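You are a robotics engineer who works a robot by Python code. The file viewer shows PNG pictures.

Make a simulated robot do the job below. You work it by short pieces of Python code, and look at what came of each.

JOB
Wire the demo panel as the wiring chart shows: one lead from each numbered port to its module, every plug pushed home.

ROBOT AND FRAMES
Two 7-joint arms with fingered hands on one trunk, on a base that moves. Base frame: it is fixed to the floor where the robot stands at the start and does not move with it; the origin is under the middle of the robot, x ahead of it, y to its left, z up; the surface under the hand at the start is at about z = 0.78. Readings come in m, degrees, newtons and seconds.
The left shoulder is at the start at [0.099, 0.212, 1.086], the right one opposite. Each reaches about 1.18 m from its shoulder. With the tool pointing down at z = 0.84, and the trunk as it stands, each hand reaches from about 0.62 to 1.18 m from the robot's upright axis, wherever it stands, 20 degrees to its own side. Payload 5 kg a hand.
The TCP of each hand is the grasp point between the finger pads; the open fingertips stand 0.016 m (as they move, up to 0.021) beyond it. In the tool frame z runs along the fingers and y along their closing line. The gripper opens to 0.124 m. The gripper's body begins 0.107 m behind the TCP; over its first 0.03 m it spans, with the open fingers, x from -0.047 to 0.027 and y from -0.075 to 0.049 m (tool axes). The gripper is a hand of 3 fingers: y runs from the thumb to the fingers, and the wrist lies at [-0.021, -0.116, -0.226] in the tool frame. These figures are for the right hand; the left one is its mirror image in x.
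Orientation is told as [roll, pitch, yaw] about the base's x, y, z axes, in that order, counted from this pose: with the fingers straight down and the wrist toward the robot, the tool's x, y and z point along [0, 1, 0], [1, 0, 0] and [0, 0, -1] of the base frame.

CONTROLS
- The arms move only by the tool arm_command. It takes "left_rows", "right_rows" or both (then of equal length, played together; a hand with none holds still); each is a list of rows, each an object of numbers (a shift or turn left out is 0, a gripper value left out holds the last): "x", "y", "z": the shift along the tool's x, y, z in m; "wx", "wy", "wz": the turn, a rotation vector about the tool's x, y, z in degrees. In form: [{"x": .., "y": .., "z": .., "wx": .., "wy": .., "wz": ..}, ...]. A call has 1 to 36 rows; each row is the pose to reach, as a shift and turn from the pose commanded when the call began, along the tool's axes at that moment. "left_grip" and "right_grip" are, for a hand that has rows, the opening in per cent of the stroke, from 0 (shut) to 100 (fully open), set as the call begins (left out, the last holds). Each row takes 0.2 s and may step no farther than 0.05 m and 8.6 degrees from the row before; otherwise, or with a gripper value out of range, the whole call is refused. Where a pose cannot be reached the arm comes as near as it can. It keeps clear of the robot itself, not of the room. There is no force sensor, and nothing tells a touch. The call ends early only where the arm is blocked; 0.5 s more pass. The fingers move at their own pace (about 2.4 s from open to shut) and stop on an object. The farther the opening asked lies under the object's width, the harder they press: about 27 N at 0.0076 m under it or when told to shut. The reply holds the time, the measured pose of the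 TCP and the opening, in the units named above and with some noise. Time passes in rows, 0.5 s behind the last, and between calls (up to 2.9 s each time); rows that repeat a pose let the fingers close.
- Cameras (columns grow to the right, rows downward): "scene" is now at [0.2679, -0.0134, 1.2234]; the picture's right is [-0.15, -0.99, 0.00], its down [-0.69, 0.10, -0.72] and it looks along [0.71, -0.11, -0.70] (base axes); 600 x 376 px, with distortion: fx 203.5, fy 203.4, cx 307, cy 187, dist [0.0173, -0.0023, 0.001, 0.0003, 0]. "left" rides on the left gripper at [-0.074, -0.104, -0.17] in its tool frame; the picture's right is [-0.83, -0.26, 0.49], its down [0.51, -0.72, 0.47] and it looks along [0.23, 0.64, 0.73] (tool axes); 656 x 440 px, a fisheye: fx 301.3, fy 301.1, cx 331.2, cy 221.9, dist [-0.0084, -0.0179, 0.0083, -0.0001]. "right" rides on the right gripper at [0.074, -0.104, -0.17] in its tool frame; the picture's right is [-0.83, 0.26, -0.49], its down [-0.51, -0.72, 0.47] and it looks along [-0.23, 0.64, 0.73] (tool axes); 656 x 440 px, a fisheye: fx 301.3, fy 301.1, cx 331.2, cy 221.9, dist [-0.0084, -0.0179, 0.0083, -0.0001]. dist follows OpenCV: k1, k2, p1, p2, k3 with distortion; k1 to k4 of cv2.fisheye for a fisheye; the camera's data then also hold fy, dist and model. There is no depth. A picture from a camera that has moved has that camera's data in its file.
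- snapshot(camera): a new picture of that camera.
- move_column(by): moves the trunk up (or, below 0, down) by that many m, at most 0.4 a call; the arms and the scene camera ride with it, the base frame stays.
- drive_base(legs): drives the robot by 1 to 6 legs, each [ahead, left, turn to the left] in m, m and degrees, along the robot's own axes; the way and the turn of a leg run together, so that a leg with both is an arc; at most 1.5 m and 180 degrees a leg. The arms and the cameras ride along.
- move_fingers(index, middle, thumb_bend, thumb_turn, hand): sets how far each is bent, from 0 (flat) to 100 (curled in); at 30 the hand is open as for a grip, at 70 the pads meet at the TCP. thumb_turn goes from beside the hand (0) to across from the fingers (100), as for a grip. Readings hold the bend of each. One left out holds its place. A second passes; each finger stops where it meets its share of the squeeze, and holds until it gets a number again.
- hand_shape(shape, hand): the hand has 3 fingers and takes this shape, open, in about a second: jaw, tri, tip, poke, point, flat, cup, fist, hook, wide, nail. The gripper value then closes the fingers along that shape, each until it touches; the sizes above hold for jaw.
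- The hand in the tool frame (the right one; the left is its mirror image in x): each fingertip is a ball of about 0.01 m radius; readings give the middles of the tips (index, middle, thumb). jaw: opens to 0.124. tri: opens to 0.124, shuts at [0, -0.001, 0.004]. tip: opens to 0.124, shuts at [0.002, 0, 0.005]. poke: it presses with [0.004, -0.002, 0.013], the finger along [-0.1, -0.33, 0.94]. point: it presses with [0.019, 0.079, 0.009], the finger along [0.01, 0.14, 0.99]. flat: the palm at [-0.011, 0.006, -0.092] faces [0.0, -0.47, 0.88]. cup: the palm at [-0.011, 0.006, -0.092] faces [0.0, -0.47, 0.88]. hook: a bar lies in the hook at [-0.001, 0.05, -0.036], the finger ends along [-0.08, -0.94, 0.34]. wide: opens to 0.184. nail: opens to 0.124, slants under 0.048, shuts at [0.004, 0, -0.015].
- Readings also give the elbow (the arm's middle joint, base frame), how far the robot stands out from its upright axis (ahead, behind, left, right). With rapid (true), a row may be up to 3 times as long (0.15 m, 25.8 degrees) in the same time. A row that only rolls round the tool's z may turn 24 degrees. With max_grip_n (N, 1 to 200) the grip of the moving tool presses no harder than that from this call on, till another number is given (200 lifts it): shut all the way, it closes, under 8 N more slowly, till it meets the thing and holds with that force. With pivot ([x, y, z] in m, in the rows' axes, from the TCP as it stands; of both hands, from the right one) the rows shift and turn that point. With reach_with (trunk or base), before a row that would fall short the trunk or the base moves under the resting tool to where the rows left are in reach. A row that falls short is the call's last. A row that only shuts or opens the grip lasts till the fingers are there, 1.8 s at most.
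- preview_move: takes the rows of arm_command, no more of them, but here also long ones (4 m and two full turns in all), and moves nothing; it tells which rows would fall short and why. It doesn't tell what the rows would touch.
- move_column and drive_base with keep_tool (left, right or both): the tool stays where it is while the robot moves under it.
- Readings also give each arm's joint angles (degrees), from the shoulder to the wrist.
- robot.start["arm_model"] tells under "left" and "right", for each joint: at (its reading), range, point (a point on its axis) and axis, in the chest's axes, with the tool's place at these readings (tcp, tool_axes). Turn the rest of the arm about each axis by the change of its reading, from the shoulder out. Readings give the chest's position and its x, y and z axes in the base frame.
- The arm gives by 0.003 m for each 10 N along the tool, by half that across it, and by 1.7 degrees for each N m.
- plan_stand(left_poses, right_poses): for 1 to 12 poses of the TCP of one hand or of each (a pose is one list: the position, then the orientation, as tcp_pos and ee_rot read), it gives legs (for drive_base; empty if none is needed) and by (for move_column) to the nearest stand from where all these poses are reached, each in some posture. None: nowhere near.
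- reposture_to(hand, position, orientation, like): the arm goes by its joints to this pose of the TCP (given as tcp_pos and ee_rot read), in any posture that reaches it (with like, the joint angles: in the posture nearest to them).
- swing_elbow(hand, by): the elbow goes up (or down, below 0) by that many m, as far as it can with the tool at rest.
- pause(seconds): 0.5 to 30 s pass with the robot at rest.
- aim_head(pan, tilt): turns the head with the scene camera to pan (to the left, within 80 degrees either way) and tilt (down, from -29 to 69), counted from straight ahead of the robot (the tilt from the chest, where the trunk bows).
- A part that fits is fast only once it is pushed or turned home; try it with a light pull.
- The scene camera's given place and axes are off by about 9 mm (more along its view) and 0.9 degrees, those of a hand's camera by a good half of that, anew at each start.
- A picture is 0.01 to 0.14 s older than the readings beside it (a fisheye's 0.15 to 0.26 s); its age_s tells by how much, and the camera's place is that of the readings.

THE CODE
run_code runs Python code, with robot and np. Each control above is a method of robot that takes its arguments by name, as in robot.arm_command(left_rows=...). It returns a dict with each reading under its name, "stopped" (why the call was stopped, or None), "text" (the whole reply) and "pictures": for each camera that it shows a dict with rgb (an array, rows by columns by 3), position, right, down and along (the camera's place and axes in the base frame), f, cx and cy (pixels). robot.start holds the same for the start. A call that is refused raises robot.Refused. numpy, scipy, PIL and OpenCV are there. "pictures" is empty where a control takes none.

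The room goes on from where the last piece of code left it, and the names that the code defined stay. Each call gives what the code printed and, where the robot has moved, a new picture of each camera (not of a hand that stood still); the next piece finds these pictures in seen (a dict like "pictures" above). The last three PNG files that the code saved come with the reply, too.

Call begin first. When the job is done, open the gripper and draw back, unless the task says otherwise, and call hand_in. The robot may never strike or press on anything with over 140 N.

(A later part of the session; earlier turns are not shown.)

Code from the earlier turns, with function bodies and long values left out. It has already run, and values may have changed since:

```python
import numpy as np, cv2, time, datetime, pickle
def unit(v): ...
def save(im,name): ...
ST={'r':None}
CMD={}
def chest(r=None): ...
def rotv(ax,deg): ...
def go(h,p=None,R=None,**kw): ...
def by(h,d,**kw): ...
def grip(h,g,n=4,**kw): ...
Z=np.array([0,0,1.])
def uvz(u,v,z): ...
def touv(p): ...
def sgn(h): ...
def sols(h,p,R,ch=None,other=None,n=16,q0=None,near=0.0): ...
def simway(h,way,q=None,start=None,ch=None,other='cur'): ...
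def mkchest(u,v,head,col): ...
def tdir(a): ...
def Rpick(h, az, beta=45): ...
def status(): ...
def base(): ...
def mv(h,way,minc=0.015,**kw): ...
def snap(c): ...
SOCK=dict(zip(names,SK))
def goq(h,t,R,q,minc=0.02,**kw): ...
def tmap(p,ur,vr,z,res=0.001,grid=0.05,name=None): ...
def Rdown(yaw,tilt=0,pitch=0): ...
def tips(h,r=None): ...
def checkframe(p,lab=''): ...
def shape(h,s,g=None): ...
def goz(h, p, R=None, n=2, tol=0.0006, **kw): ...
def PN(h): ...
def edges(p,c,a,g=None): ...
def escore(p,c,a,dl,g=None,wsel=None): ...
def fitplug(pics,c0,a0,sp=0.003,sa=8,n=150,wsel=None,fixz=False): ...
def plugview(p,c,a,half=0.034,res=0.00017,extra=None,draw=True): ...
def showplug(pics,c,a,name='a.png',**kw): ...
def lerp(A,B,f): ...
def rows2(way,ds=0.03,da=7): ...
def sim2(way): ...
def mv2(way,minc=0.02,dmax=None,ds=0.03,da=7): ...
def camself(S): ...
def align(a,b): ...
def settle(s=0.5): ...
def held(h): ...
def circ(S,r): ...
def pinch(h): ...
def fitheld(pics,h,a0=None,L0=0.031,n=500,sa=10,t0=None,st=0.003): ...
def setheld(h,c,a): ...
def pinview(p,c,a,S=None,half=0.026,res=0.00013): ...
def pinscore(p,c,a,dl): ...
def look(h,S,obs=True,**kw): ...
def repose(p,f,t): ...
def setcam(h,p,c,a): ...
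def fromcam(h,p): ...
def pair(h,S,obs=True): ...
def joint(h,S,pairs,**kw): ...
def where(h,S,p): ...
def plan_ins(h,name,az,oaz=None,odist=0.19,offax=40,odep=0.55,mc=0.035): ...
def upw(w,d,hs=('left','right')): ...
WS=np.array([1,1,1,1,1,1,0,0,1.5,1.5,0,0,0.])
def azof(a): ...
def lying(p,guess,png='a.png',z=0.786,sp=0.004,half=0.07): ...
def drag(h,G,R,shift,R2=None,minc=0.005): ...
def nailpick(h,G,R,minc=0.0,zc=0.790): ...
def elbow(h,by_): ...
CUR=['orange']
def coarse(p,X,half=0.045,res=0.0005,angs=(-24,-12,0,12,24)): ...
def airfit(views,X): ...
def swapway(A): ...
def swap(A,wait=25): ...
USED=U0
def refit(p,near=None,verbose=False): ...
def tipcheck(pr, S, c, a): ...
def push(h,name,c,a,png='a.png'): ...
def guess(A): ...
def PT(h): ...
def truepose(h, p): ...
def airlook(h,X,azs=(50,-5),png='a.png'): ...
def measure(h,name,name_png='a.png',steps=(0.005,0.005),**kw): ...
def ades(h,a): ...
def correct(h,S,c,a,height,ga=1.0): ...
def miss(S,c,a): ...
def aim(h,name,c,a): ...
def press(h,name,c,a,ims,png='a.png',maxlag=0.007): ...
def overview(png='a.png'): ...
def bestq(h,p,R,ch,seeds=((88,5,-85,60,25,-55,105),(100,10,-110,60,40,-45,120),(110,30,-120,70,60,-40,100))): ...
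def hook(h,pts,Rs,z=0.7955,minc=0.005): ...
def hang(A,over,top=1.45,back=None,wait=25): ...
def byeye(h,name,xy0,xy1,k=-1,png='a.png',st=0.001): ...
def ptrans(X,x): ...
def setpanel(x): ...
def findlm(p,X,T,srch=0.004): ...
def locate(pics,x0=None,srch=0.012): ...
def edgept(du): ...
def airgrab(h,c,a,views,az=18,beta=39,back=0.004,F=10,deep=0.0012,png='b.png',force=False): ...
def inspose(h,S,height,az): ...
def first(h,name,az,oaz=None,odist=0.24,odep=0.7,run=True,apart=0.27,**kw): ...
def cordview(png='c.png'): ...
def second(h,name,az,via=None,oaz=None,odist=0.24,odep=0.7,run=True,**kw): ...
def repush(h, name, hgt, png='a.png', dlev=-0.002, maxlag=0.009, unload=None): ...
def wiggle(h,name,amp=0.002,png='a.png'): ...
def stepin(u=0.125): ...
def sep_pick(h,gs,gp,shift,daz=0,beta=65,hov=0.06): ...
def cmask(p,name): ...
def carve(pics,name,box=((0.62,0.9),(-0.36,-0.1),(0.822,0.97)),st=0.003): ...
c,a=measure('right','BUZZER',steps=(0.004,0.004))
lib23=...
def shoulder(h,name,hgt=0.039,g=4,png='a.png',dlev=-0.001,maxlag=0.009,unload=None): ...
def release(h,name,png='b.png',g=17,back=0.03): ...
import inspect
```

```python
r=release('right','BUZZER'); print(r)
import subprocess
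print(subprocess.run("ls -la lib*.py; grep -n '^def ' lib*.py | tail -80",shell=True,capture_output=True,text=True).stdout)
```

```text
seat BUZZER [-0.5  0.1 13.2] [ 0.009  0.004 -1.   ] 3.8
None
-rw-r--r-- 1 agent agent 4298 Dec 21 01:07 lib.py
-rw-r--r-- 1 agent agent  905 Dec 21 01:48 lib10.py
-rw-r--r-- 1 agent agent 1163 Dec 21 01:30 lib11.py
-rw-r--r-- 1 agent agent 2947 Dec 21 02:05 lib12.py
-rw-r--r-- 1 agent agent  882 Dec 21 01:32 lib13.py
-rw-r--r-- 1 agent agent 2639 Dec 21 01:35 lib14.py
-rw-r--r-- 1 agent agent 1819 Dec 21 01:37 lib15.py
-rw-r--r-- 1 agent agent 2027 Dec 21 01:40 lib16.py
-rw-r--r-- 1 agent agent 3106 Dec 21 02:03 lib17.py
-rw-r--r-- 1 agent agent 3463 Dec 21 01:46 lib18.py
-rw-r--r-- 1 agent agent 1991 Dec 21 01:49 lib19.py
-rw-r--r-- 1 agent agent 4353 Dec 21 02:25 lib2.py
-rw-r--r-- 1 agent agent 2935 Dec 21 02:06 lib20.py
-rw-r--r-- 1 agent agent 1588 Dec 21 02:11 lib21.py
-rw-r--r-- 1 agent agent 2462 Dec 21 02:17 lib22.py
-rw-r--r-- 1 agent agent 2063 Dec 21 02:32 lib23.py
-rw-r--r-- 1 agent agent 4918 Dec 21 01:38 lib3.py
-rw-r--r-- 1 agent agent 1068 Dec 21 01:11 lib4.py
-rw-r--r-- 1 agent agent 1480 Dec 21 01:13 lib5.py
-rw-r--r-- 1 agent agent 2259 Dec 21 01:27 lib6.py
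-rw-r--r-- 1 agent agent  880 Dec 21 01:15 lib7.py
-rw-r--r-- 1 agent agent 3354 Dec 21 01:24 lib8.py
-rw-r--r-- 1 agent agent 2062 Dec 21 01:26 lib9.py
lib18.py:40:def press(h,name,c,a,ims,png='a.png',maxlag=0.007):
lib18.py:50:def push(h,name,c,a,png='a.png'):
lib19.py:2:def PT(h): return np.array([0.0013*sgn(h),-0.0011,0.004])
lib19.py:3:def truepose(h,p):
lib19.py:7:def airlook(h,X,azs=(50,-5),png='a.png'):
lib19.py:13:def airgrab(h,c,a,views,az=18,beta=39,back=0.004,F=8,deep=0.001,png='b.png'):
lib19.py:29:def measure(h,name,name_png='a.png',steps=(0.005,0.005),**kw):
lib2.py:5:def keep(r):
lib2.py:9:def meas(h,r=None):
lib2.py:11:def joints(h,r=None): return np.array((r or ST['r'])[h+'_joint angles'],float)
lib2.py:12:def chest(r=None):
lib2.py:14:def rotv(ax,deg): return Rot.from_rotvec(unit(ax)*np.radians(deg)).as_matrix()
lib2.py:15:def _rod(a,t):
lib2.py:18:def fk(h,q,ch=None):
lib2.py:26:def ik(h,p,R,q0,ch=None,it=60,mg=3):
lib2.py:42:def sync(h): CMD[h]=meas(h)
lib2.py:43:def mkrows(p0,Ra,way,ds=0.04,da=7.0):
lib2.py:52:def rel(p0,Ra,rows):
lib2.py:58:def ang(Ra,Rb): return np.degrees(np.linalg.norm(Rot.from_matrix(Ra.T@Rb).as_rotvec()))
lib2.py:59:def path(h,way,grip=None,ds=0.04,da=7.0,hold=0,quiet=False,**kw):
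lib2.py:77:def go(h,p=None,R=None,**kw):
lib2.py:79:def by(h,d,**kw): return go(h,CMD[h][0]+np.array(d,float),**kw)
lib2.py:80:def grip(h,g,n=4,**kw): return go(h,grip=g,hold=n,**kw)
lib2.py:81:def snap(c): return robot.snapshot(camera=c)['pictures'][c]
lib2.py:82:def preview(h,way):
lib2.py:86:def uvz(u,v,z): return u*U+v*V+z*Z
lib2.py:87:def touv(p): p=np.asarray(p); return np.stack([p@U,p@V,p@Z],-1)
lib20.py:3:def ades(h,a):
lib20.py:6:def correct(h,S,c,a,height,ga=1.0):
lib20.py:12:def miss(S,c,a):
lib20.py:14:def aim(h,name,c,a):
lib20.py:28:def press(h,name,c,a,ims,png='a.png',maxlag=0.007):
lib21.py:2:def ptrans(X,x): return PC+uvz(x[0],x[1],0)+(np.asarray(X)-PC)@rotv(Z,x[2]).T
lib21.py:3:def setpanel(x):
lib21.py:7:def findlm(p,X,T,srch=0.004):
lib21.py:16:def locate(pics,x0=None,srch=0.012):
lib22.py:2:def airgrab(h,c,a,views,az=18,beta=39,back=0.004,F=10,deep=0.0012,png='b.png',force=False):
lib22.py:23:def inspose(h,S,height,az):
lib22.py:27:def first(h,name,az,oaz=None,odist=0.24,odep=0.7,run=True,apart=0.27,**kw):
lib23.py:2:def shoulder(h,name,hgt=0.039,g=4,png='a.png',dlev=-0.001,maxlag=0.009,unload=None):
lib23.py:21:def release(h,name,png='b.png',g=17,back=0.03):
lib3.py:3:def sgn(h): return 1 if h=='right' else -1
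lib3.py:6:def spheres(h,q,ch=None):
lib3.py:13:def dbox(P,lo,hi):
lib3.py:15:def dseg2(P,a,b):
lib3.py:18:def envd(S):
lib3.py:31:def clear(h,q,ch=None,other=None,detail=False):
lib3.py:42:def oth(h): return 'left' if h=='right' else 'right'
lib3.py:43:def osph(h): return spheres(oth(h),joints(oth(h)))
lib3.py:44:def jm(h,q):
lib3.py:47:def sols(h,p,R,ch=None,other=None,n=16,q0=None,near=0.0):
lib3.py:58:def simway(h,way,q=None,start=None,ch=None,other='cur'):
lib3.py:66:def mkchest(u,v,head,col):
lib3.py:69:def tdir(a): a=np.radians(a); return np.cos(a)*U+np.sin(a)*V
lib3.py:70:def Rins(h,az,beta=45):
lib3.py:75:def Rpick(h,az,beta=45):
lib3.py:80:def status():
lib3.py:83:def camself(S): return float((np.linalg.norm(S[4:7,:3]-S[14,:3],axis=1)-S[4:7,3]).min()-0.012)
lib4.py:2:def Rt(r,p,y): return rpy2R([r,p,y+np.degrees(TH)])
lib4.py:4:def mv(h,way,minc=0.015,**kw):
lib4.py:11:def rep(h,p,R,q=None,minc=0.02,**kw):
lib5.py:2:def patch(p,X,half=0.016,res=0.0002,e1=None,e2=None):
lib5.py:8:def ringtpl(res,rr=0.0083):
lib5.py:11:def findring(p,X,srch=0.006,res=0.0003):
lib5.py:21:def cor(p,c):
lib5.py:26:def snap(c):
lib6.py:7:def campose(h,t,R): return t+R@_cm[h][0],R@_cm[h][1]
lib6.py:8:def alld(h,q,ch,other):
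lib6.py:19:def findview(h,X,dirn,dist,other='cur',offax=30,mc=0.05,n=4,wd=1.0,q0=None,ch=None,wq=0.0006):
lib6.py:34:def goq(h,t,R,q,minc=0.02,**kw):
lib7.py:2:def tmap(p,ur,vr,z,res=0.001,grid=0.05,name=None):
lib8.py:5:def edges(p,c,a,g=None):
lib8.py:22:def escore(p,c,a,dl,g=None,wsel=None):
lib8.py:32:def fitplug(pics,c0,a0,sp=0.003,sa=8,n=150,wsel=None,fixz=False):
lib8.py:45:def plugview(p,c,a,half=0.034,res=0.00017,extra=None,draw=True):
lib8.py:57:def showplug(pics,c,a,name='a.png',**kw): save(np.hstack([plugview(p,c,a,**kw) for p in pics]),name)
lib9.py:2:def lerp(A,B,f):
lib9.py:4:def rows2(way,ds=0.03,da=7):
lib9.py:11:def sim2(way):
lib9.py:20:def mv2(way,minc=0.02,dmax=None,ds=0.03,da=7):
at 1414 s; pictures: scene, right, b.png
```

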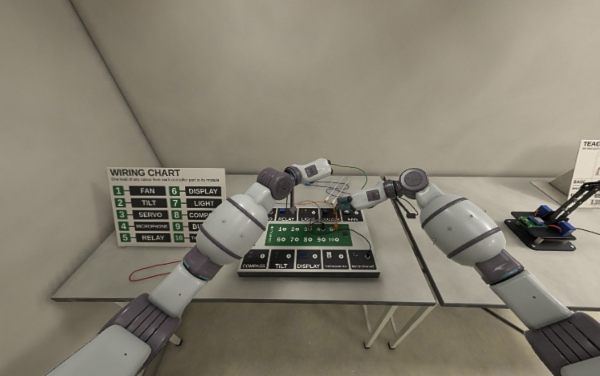

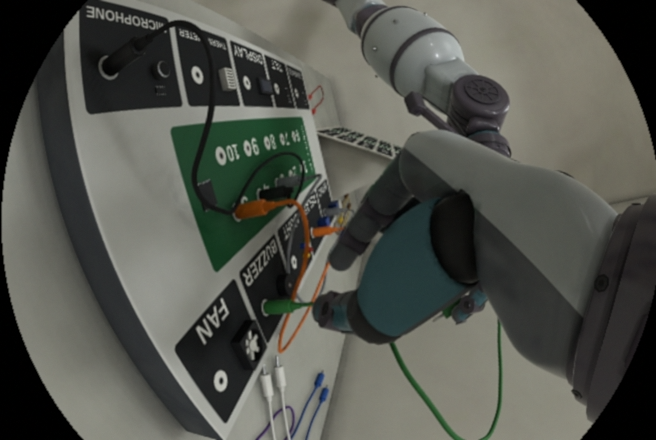

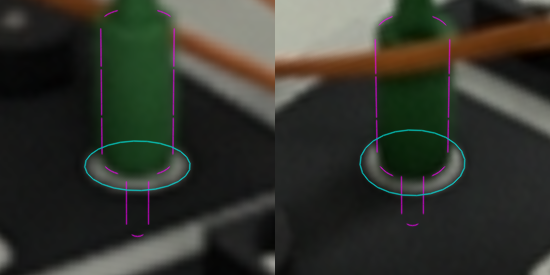

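```python
pl=snap('left'); ps=snap('scene')
save(pl['rgb'],'a.png')
save(cv2.resize(ps['rgb'][140:290,220:440],None,fx=4,fy=4,interpolation=cv2.INTER_CUBIC),'b.png')
print({k:touv(v)[:2].round(3).tolist() for k,v in SOCK.items()})
w=second('left','9',0,run=False)
for x in w: print({k:touv(v[0]).round(3).tolist() for k,v in x.items()})
```

```text
{'SERVO': [0.766, 0.03], 'RELAY': [0.766, -0.062], 'LIGHT': [0.766, -0.153], 'BUZZER': [0.765, -0.244], 'FAN': [0.765, -0.336], '1': [0.677, -0.036], '2': [0.677, -0.086], '3': [0.676, -0.137], '4': [0.676, -0.187], '5': [0.676, -0.237], '6': [0.629, -0.036], '7': [0.628, -0.086], '8': [0.628, -0.136], '9': [0.628, -0.187], '10': [0.628, -0.237], 'COMPASS': [0.56, 0.031], 'TILT': [0.559, -0.061], 'DISPLAY': [0.559, -0.152], 'THERMO': [0.558, -0.243], 'MIC': [0.558, -0.334]}
ins [ 48.  26. -43. 114.  40. -53. -47.] 0.0 {'table': (0.083, 'bulge1'), 'panel': (0.055, 'flange'), 'camself': (0.059, 'cam')}
view right cost 0.002 dist 0.240 dir [ 0.35  0.73 -0.59] incam [-0.64 -0.04  0.77] clear 0.035 [ 51.  48. -38. 104.  87. -25. -60.]
obs tcp [ 0.729 -0.263  0.951]
{'clear': 0.031, 'what': 'right camself:cam row 10', 'ikerr': 0.0001, 'jm': {'left': 26, 'right': 34}, 'dmax': 0.256, 'ql': [48.0, 27.0, -44.0, 114.0, 40.0, -53.0, -46.0], 'qr': [47.0, 44.0, -31.0, 104.0, 84.0, -30.0, -61.0]}
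{'right': [0.71, -0.33, 1.08]}
{'left': [0.626, -0.187, 0.956]}
{'left': [0.626, -0.187, 0.886]}
{'right': [0.729, -0.263, 1.08]}
{'left': [0.626, -0.187, 0.886], 'right': [0.729, -0.263, 0.951]}
at 1414 s; pictures: a.png, b.png
```

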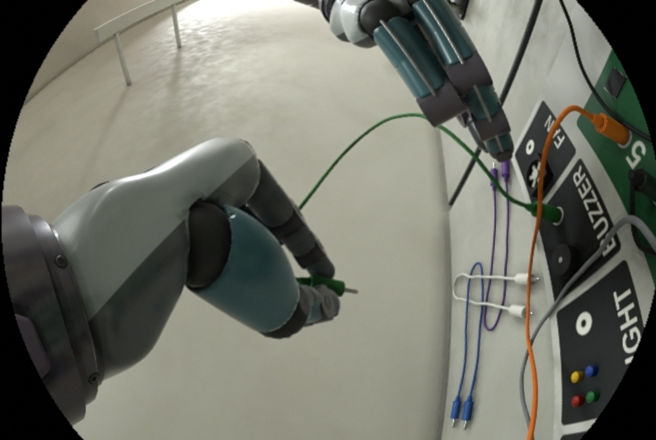

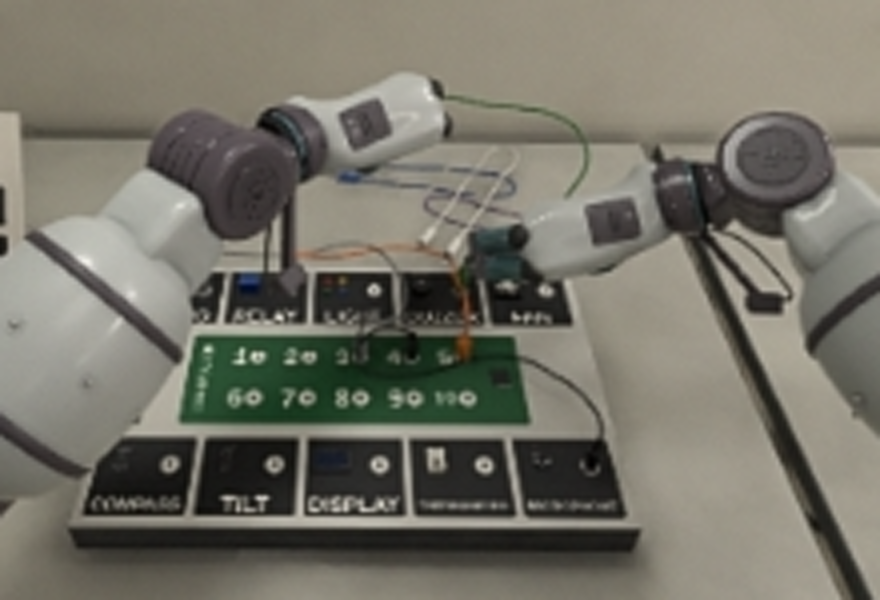

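```python
mv('right',(CMD['right'][0]+uvz(-0.04,-0.05,0.03),CMD['right'][1]),quiet=True,minc=0.01)
w=second('left','9',0,run=False)
mv2(w[:3],minc=0.01,ds=0.025)
ps=snap('scene');save(cv2.resize(ps['rgb'][120:290,220:440],None,fx=4,fy=4,interpolation=cv2.INTER_CUBIC),'b.png')
```

```text
ins [ 48.  26. -43. 114.  40. -53. -47.] 0.0 {'table': (0.083, 'bulge1'), 'panel': (0.055, 'flange'), 'camself': (0.059, 'cam')}
view right cost 0.002 dist 0.240 dir [ 0.35  0.73 -0.59] incam [-0.64 -0.04  0.77] clear 0.035 [ 51.  48. -38. 104.  87. -25. -60.]
obs tcp [ 0.729 -0.263  0.951]
{'clear': 0.032, 'what': 'right camself:cam row 10', 'ikerr': 0.0001, 'jm': {'left': 26, 'right': 34}, 'dmax': 0.278, 'ql': [48.0, 26.0, -44.0, 114.0, 40.0, -53.0, -46.0], 'qr': [48.0, 44.0, -32.0, 104.0, 84.0, -30.0, -61.0]}
mv2 [ 0.628 -0.187  0.887] [ 49.  27. -44. 114.  40. -53. -46.] [ 0.672 -0.38   1.08 ] [  58.   53.  -22.   99.  113.  -73. -101.]
at 1421 s; pictures: scene, right, left, b.png
```

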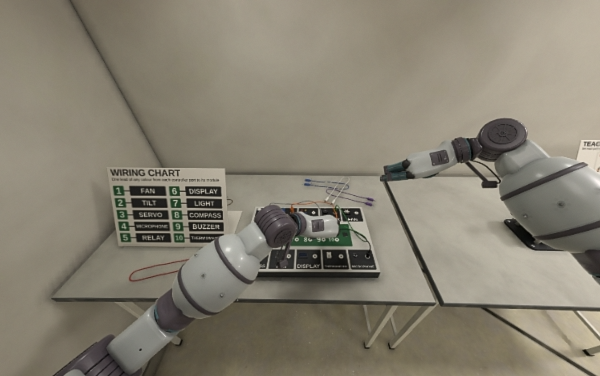

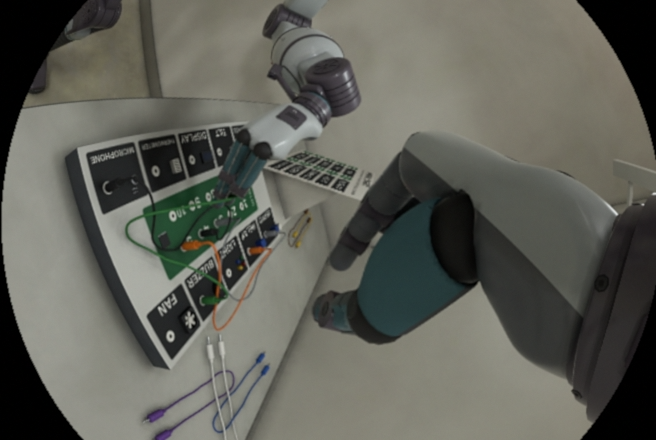

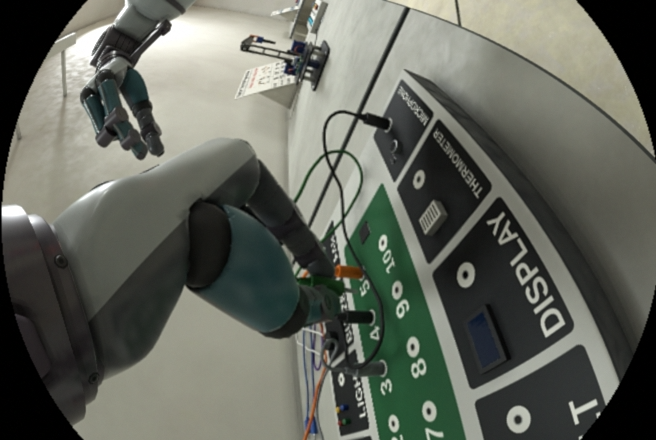

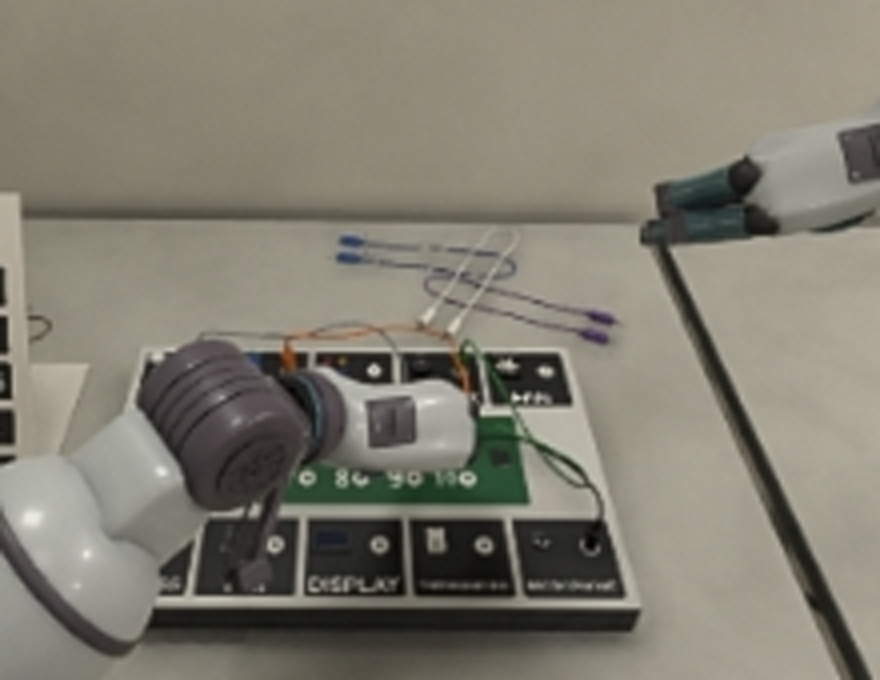

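```python
mv2(w[3:],minc=0.01,ds=0.025)
c,a=measure('left','9')
```

```text
mv2 [ 0.628 -0.186  0.887] [ 49.  27. -44. 114.  40. -53. -46.] [ 0.729 -0.262  0.949] [ 47.  44. -32. 104.  84. -30. -61.]
pin [ 3.7  1.3 22.2] axis [ 0.01   0.029 -1.   ] s 1.9 [ 0.1 -0.2  0.4  0.1 -0.5] a_tool [-0.61 -0.19  0.77]
[[-0.0035, 0.0118, 0.0062], [0.001, -0.0139, 0.0035]] 0.0044
at 1427 s; pictures: scene, right, left, a.png
```

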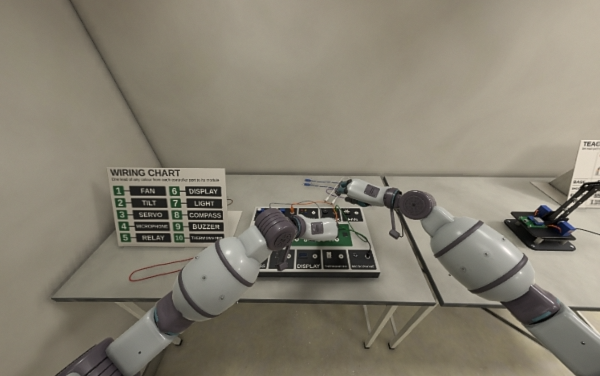

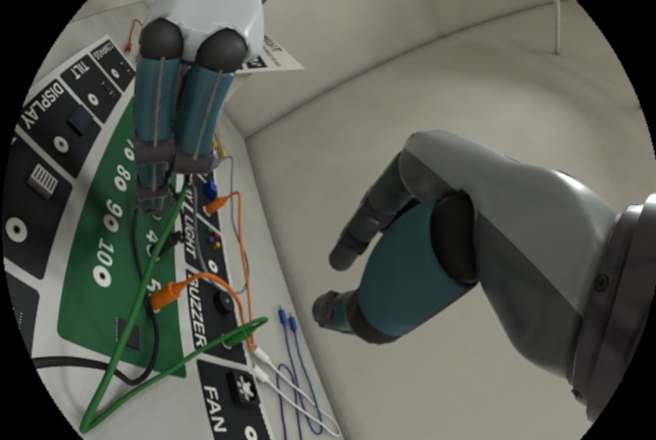

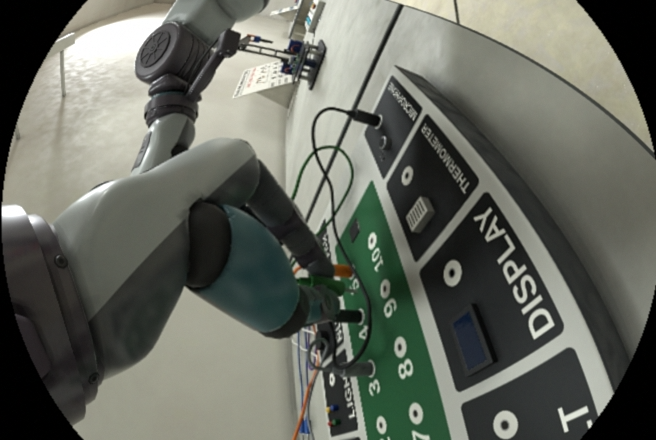

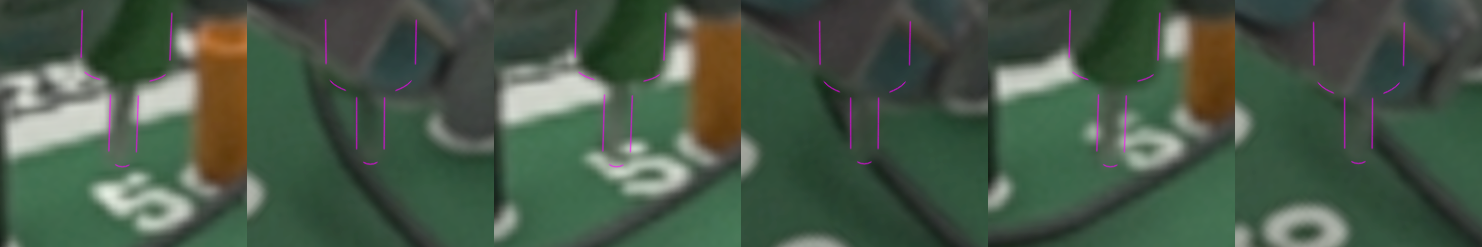

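```python
push('left','9',c,a)
```

```text
tip [ 0.2 -0.4  1.4] seen [(0.5, 0.52), (-1.0, 0.19)] fix [0.8 0.4] axis [-0. -0. -1.]
tip [-0.2 -0.1  1. ] seen [(-0.2, 0.56), (0.2, 0.2)] fix [-0.1  0. ] axis [ 0.01  0.   -1.  ]
[([-0.3, -0.1, -3.1], 1.0, 0.001), ([0.4, -0.1, -7.6], 1.4, 0.0027), ([-3.7, -1.4, -13.3], 0.7, 0.0108), ([-3.4, -1.3, -13.9], 4.1, 0.0108), ([-3.7, -1.2, -14.5], 6.5, 0.0124), ([-3.6, -1.2, -14.8], 8.3, 0.0124)] 0.0023
at 1440 s; pictures: scene, left, a.png
```

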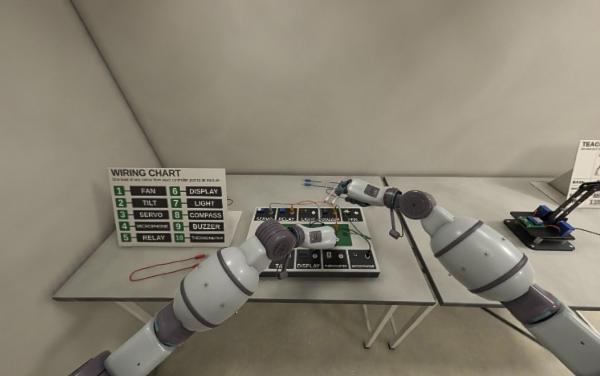

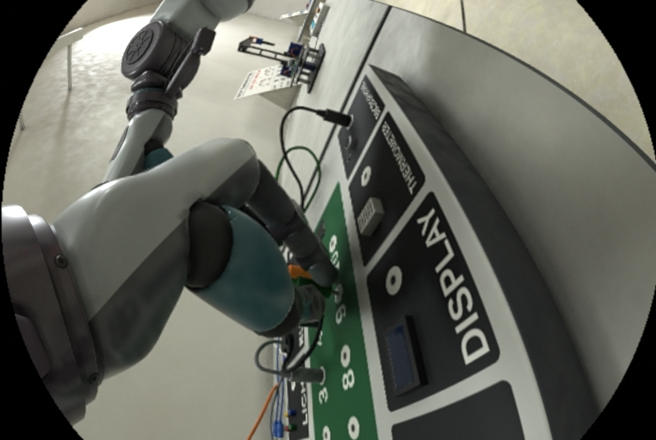

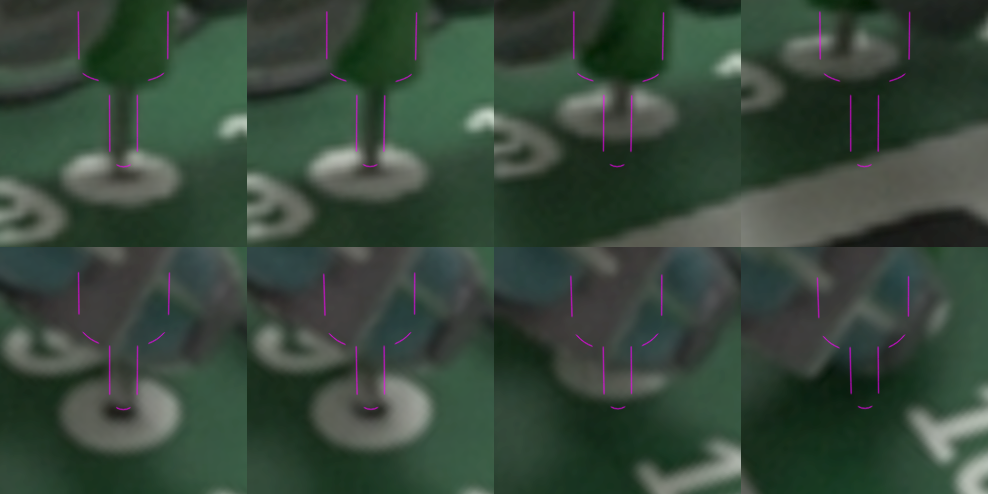

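```python
shoulder('left','9')
```

```text
on shoulder [[0.3, -12.6, 41.2], [1.9, 8.6, 41.3]]
[([-1.2, -0.2, 38.1], 2.8, 0.022), ([-1.3, 0.0, 36.2], 4.8, 0.024), ([-1.6, 0.5, 34.1], 5.7, 0.023), ([-1.4, -0.2, 30.0], 4.6, 0.023), ([-1.6, 0.2, 29.0], 5.6, 0.023), ([-0.1, 0.8, 22.2], 0.8, 0.028)]
at 1458 s; pictures: scene, left, a.png
```

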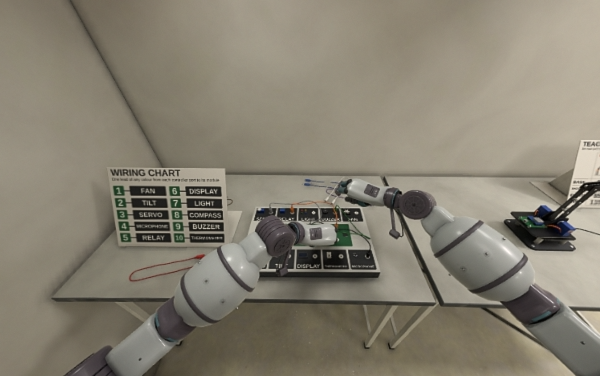

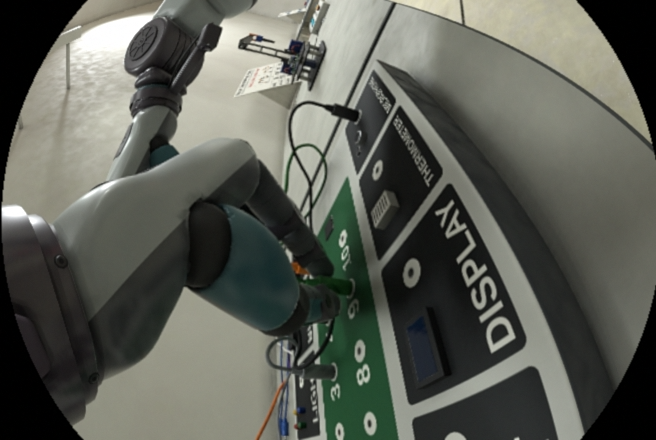

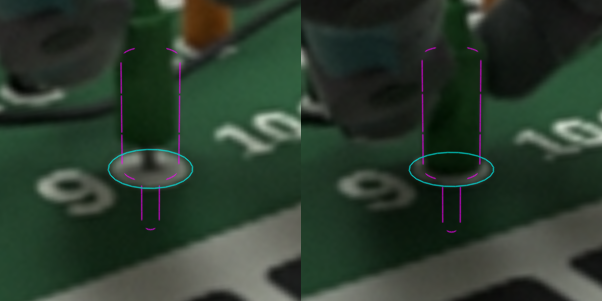

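```python
release('left','9')
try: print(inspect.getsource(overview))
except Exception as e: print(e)
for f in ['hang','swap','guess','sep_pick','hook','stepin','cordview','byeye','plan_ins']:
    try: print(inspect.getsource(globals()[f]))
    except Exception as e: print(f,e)
```

```text
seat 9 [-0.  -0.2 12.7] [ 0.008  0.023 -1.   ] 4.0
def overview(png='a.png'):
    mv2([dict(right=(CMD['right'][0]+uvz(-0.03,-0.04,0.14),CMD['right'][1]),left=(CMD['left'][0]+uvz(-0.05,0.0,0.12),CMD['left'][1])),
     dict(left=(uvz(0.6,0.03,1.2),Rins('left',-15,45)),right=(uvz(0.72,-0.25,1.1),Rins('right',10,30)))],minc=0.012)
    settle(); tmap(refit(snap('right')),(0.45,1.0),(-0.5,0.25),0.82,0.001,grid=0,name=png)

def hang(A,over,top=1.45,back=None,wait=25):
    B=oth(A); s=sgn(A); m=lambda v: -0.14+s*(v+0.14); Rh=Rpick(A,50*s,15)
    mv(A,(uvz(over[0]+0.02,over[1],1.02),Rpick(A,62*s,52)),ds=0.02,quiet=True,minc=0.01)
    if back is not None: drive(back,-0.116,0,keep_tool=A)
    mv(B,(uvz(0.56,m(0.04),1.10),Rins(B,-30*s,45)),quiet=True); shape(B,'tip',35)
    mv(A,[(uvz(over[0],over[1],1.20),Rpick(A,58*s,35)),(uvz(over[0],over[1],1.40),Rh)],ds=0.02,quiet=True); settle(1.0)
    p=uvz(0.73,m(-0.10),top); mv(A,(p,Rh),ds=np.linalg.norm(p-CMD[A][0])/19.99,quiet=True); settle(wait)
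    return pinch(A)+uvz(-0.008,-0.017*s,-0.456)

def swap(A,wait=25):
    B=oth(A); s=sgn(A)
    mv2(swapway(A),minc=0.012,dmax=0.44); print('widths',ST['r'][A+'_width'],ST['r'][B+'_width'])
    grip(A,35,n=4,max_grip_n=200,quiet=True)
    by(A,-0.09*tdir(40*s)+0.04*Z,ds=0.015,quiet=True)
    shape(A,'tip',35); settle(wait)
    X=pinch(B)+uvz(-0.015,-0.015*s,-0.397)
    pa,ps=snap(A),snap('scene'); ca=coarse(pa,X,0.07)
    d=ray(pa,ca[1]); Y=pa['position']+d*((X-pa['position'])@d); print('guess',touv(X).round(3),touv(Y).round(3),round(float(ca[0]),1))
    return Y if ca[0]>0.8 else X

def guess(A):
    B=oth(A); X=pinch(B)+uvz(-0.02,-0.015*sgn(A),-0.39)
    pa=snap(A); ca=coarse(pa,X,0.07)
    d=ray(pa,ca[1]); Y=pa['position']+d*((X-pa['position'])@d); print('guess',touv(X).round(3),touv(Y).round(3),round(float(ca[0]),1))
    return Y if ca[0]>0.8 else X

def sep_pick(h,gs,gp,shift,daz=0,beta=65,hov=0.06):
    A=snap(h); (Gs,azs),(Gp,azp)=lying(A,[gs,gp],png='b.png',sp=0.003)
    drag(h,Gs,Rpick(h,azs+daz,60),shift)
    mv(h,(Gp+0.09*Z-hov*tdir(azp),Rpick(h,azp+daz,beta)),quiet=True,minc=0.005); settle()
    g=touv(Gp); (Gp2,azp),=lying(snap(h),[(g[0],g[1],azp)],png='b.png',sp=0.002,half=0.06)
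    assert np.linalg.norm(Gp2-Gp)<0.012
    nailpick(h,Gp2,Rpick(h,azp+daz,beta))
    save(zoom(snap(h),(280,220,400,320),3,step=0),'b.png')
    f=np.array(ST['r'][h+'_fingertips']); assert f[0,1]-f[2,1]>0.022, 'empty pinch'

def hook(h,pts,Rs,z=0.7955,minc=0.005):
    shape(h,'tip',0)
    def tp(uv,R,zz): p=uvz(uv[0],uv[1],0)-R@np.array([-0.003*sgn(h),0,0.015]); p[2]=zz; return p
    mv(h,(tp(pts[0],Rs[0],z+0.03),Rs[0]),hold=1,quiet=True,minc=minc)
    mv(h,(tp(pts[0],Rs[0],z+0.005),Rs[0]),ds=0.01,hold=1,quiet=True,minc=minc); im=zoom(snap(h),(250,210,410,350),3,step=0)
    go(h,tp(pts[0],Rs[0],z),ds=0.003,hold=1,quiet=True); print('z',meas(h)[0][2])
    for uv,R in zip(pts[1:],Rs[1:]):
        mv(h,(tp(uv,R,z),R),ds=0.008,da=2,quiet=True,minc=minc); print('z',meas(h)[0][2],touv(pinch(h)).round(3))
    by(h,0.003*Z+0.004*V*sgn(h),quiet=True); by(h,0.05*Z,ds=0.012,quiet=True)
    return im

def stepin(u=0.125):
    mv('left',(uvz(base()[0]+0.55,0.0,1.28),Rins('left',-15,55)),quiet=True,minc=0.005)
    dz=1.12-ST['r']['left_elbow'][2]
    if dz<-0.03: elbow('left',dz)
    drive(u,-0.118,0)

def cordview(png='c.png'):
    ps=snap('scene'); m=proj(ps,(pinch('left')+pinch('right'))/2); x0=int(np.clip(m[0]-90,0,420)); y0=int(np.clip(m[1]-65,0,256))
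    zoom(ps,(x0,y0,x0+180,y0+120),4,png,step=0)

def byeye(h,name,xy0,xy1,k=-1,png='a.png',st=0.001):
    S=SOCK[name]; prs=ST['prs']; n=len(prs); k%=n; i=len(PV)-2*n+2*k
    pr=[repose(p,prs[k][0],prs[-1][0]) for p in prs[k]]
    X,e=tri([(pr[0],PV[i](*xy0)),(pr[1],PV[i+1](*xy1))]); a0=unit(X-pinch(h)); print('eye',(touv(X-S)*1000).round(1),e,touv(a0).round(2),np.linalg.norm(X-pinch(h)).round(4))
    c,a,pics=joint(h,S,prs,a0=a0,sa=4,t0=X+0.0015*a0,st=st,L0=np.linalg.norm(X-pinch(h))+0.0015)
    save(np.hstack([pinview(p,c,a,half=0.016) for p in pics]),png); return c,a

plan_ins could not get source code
at 1463 s; pictures: scene, left, b.png
```

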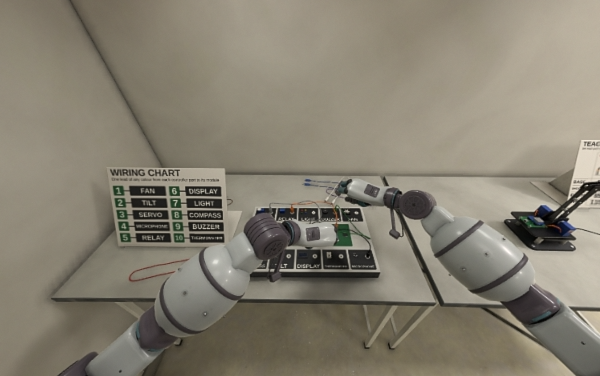

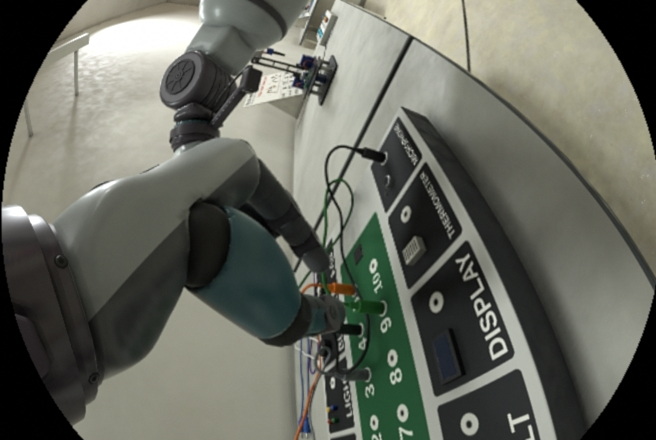

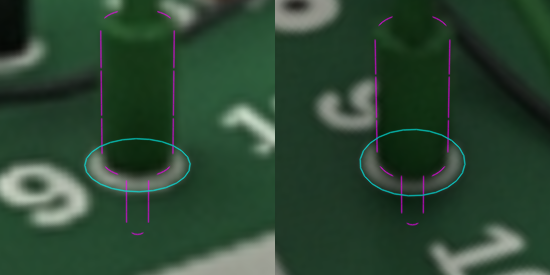

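```python
overview('a.png')
print(USED, base())
```

```text
mv2 [0.599 0.031 1.2  ] [ 67.  48. -22. 125.  86. -75. -63.] [ 0.721 -0.251  1.101] [ 80.  43. -43. 101.  87. -73. -64.]
{'BUZZER', 'RELAY', '4', '5', 'MIC', '3', '9', 'SERVO'} [-0.04247012 -0.11584619 -0.3       ]
at 1467 s; pictures: scene, right, left, a.png
```

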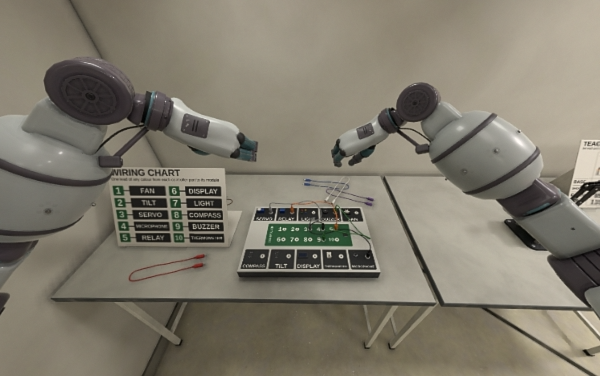

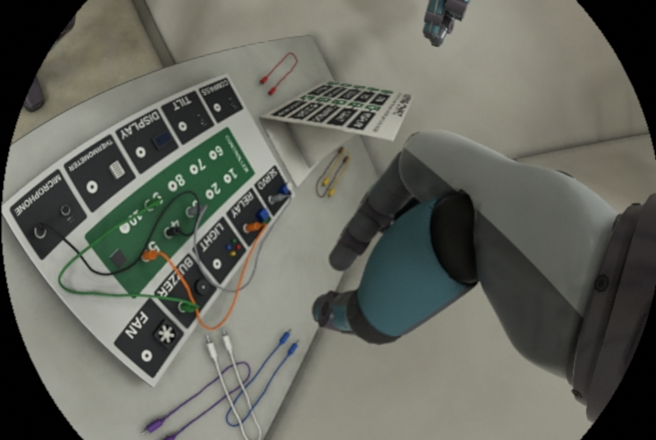

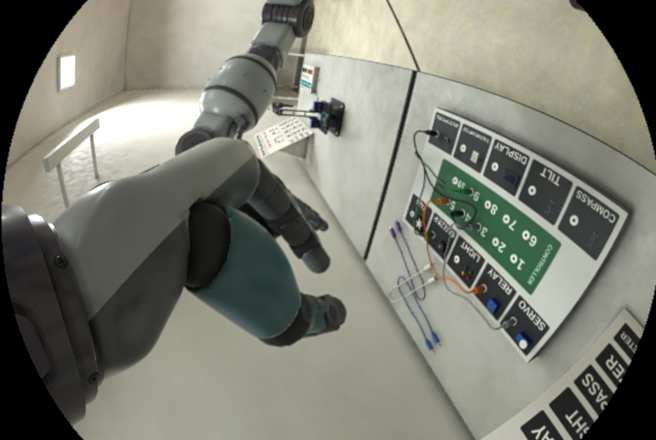

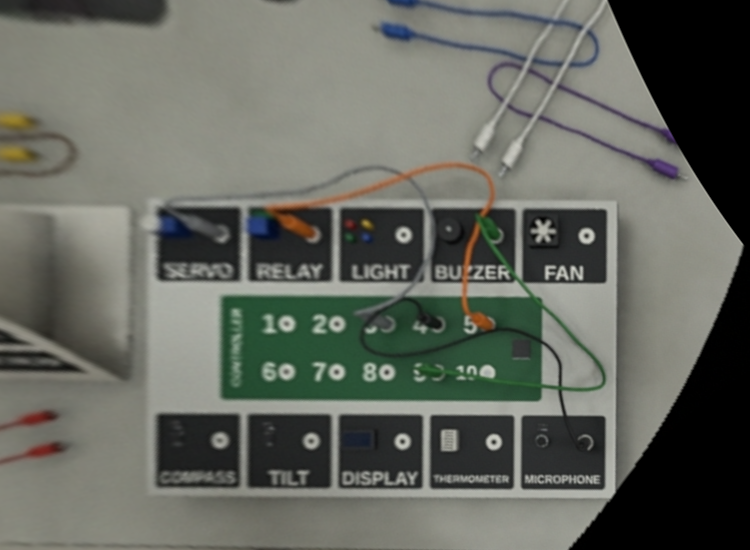

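```python
status()
G=uvz(0.90,-0.19,0.79)
for beta in (65,80):
  R=Rpick('right',152,beta)
  print(beta,simway('right',[(uvz(0.85,-0.25,1.05),Rdown(60)),(G+0.1*Z,R),(G+0.0*Z-R@PN('right'),R)]))
  print(sols('right',G-R@PN('right'),R,n=12)[:3])
```

```text
left [0.6   0.031 1.2  ] [ 67.4  48.5 -21.9 125.1  86.  -75.1 -63. ] {'camself': (0.026, 'cam')}
right [ 0.722 -0.25   1.101] [ 79.7  42.6 -43.2 101.4  86.8 -72.8 -64.5] {'camself': (0.027, 'cam')}
65 {'clear': 0.015, 'what': 'camself:cam', 'ikerr': np.float64(0.075), 'jm': 1, 'q': array([ 91.,   1., -48.,   3.,  91., -77., -66.])}
[]
80 {'clear': 0.029, 'what': 'camself:cam', 'ikerr': np.float64(0.0198), 'jm': 4, 'q': array([ 85.,   8., -50.,  26.,  85., -66., -59.])}
[]
at 1467 s; pictures: none, as the robot has not moved
```

```python
print(touv(chest()[0]).round(3), touv(mkchest(base()[0],base()[1],0,0.21)[0]).round(3))
for (bu,bv) in ((0.125,-0.118),(0.125,-0.25)):
  ch=mkchest(bu,bv,0,0.21)
  for nm,h,G,az in (('white','right',uvz(0.90,-0.19,0.79),152),('blue','right',uvz(1.0,-0.13,0.79),82),('purple','left',uvz(0.87,-0.42,0.79),-110)):
    for beta in (65,80):
      R=Rpick(h,az,beta)
      print(bv,nm,beta,[o[1:] for o in sols(h,G-R@PN(h),R,ch=ch,n=12)[:2]])
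```

```text
[-0.006 -0.118  1.303] [-0.011 -0.116  1.301]
-0.118 white 65 [(0.054, 'camself:cam', 44, array([ 85.,  29., -85.,  59., 120., -57., -43.])), (0.011, 'panel:bulge2', 37, array([ 65.,  20., -39.,  59.,  82., -78., -38.]))]
-0.118 white 80 [(0.066, 'table:thumbb', 45, array([  94.,   33., -102.,   72.,  117.,  -38.,  -38.])), (0.066, 'table:thumbb', 19, array([ 108.,   28., -128.,   72.,  -30.,   27.,  124.]))]
-0.118 blue 65 [(0.046, 'panel:wrist', 22, array([  82.,   28.,  -86.,   75., -142.,   39.,  -97.])), (-0.015, 'panel:bulge1', 11, array([  59.,   18.,  -43.,   75., -153.,   53., -127.]))]
-0.118 blue 80 [(0.06, 'panel:bulge2', 47, array([ 82.,  24., -82.,  74.,  34., -55.,  75.])), (0.061, 'panel:bulge2', 18, array([  82.,   24.,  -83.,   74., -146.,   55., -104.]))]
-0.118 purple 65 [(0.01, 'panel:flange', 29, array([ 80.,   6., -87.,  70.,  44., -39.,  64.])), (-0.01, 'panel:bulge1', 24, array([ 64.,   1., -60.,  70.,  33., -51.,  44.]))]
-0.118 purple 80 [(0.021, 'panel:thumbb', 24, array([ 76.,   1., -79.,  70.,  31., -56.,  58.])), (0.021, 'panel:thumbb', 23, array([  95.,   -0., -108.,   70.,   46.,  -43.,   79.]))]
-0.25 white 65 [(0.044, 'panel:bulge2', 40, array([ 75.,  17., -64.,  57.,  95., -63., -31.])), (0.058, 'table:palm', 9, array([ 107.,   10., -138.,   57.,    3.,   39.,  115.]))]
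-0.25 white 80 [(0.066, 'table:thumbb', 17, array([ 108.,   16., -129.,   69.,  147.,  -23.,  -45.])), (0.066, 'table:thumbb', 15, array([ 85.,  23., -86.,  69., -86.,  44., 157.]))]
-0.25 blue 65 [(0.046, 'panel:wrist', 38, array([ 84.,  15., -89.,  68.,  34., -43.,  90.])), (-0.008, 'panel:bulge1', 31, array([ 64.,   8., -51.,  68.,  20., -54.,  63.]))]
-0.25 blue 80 [(0.066, 'table:thumbb', 31, array([  99.,    8., -113.,   65., -133.,   48.,  -85.])), (0.049, 'panel:bulge2', 33, array([ 79.,  10., -77.,  65.,  27., -60.,  75.]))]
-0.25 purple 65 [(0.01, 'panel:flange', 41, array([ 70.,  18., -71.,  82.,  44., -45.,  49.])), (0.01, 'panel:flange', 43, array([  89.,   20., -100.,   82.,   48.,  -31.,   71.]))]
-0.25 purple 80 [(0.021, 'panel:thumbb', 39, array([ 73.,  16., -75.,  83.,  33., -57.,  53.])), (0.016, 'panel:bulge1', 14, array([  68.,   14.,  -67.,   83., -150.,   60., -133.]))]
at 1467 s; pictures: none, as the robot has not moved
```

```python
CUR[0]='white'
mv('right',(uvz(0.72,-0.28,1.15),Rdown(50)),quiet=True,minc=0.005)
stepin()
status()
print(touv(ST['r']['right_elbow']).round(3))
G=uvz(0.885,-0.222,0.786)
print(simway('right',[(G+0.13*Z-0.05*tdir(152),Rpick('right',150,68))]))
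```

```text
base [ 0.125 -0.118 -0.4  ]
left [0.675 0.    1.282] [ 70.3  50.  -16.2 139.4  84.6 -74.2 -52.2] {'camself': (0.032, 'cam')}
right [ 0.886 -0.282  1.15 ] [ 87.3  41.7 -44.6  98.   77.4 -83.   -4.8] {'camself': (0.065, 'cam')}
[ 0.527 -0.633  1.166]
{'clear': 0.043, 'what': 'camself:cam', 'ikerr': np.float64(0.0), 'jm': 33, 'q': array([ 77.,  29., -46.,  67.,  90., -79., -31.])}
at 1473 s; pictures: scene, right, left
```

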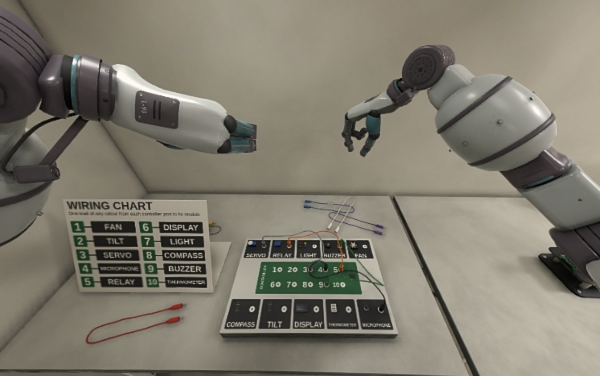

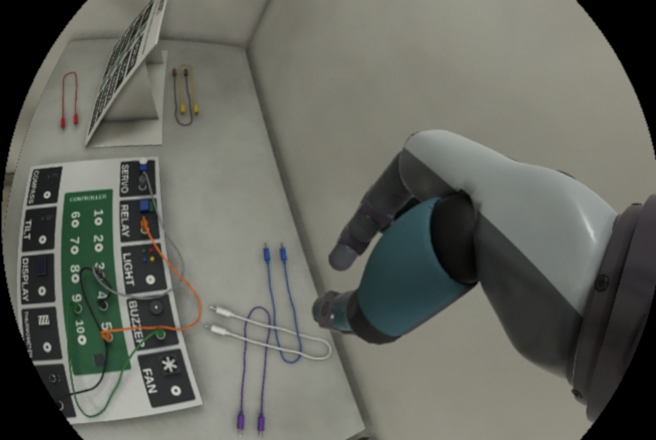

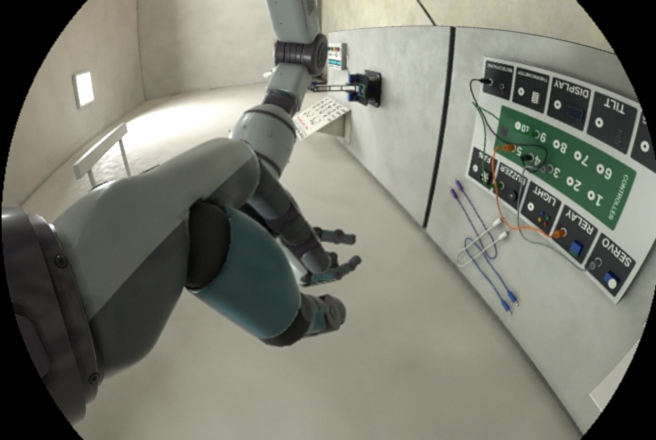

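```python
mv('right',[(G+0.12*Z-0.05*tdir(152),Rpick('right',150,68))],quiet=True,minc=0.005)
dz=1.13-ST['r']['right_elbow'][2]; print(dz)
if dz>0.02: elbow('right',dz)
settle(); A=snap('right')
(Gs,azs),(Gp,azp)=lying(A,[(0.885,-0.222,152),(0.866,-0.252,152)],png='b.png',sp=0.004,half=0.1)
```

```text
0.06469999999999998
elbow [ 0.558 -0.574  1.132] [ 86.2  34.1 -67.   66.1 105.9 -68.6 -32.7] [0.4 0.1 0.5]
plug [ 0.8838 -0.2222  0.786 ] 149.7 4.6
plug [ 0.8658 -0.2523  0.786 ] 149.6 4.9
at 1477 s; pictures: scene, right, b.png
```

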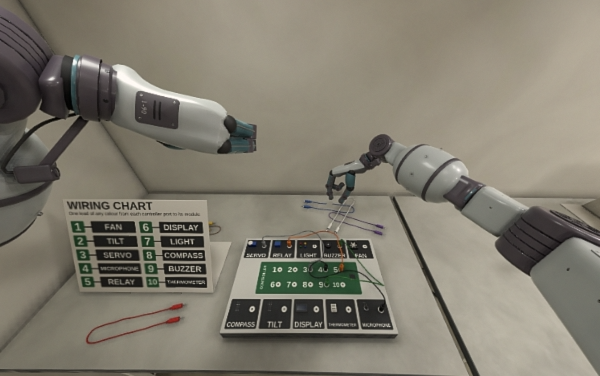

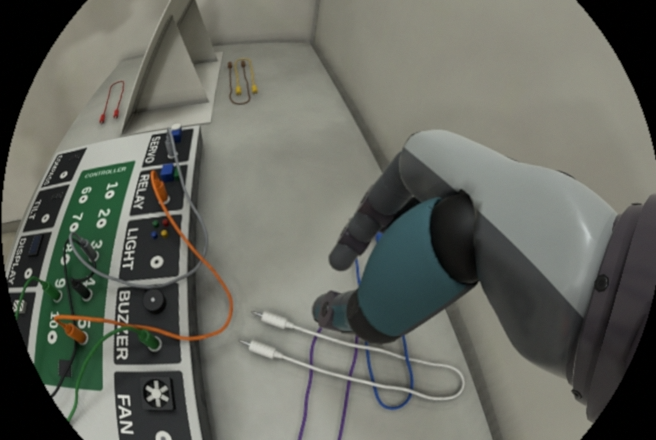

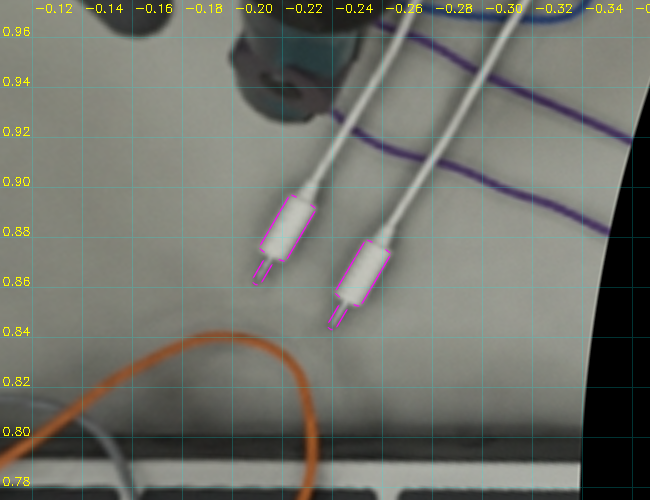

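```python
def slide_pick(h,G,az,shift,beta=65,hov=0.06,daz=0,dbeta=60):
    drag(h,G,Rpick(h,az+daz,dbeta),shift)
    G2=G+shift
    mv(h,(G2+0.09*Z-hov*tdir(az),Rpick(h,az+daz,beta)),quiet=True,minc=0.005); settle()
    g=touv(G2); (G3,az3),=lying(snap(h),[(g[0],g[1],az)],png='b.png',sp=0.004,half=0.06)
    return G3,az3
G3,az3=slide_pick('right',Gs,azs,0.045*tdir(66))
```

```text
drag w 0.0102 z 0.7983
plug [ 0.9051 -0.1902  0.786 ] 127.4 3.9
at 1488 s; pictures: scene, right, b.png
```

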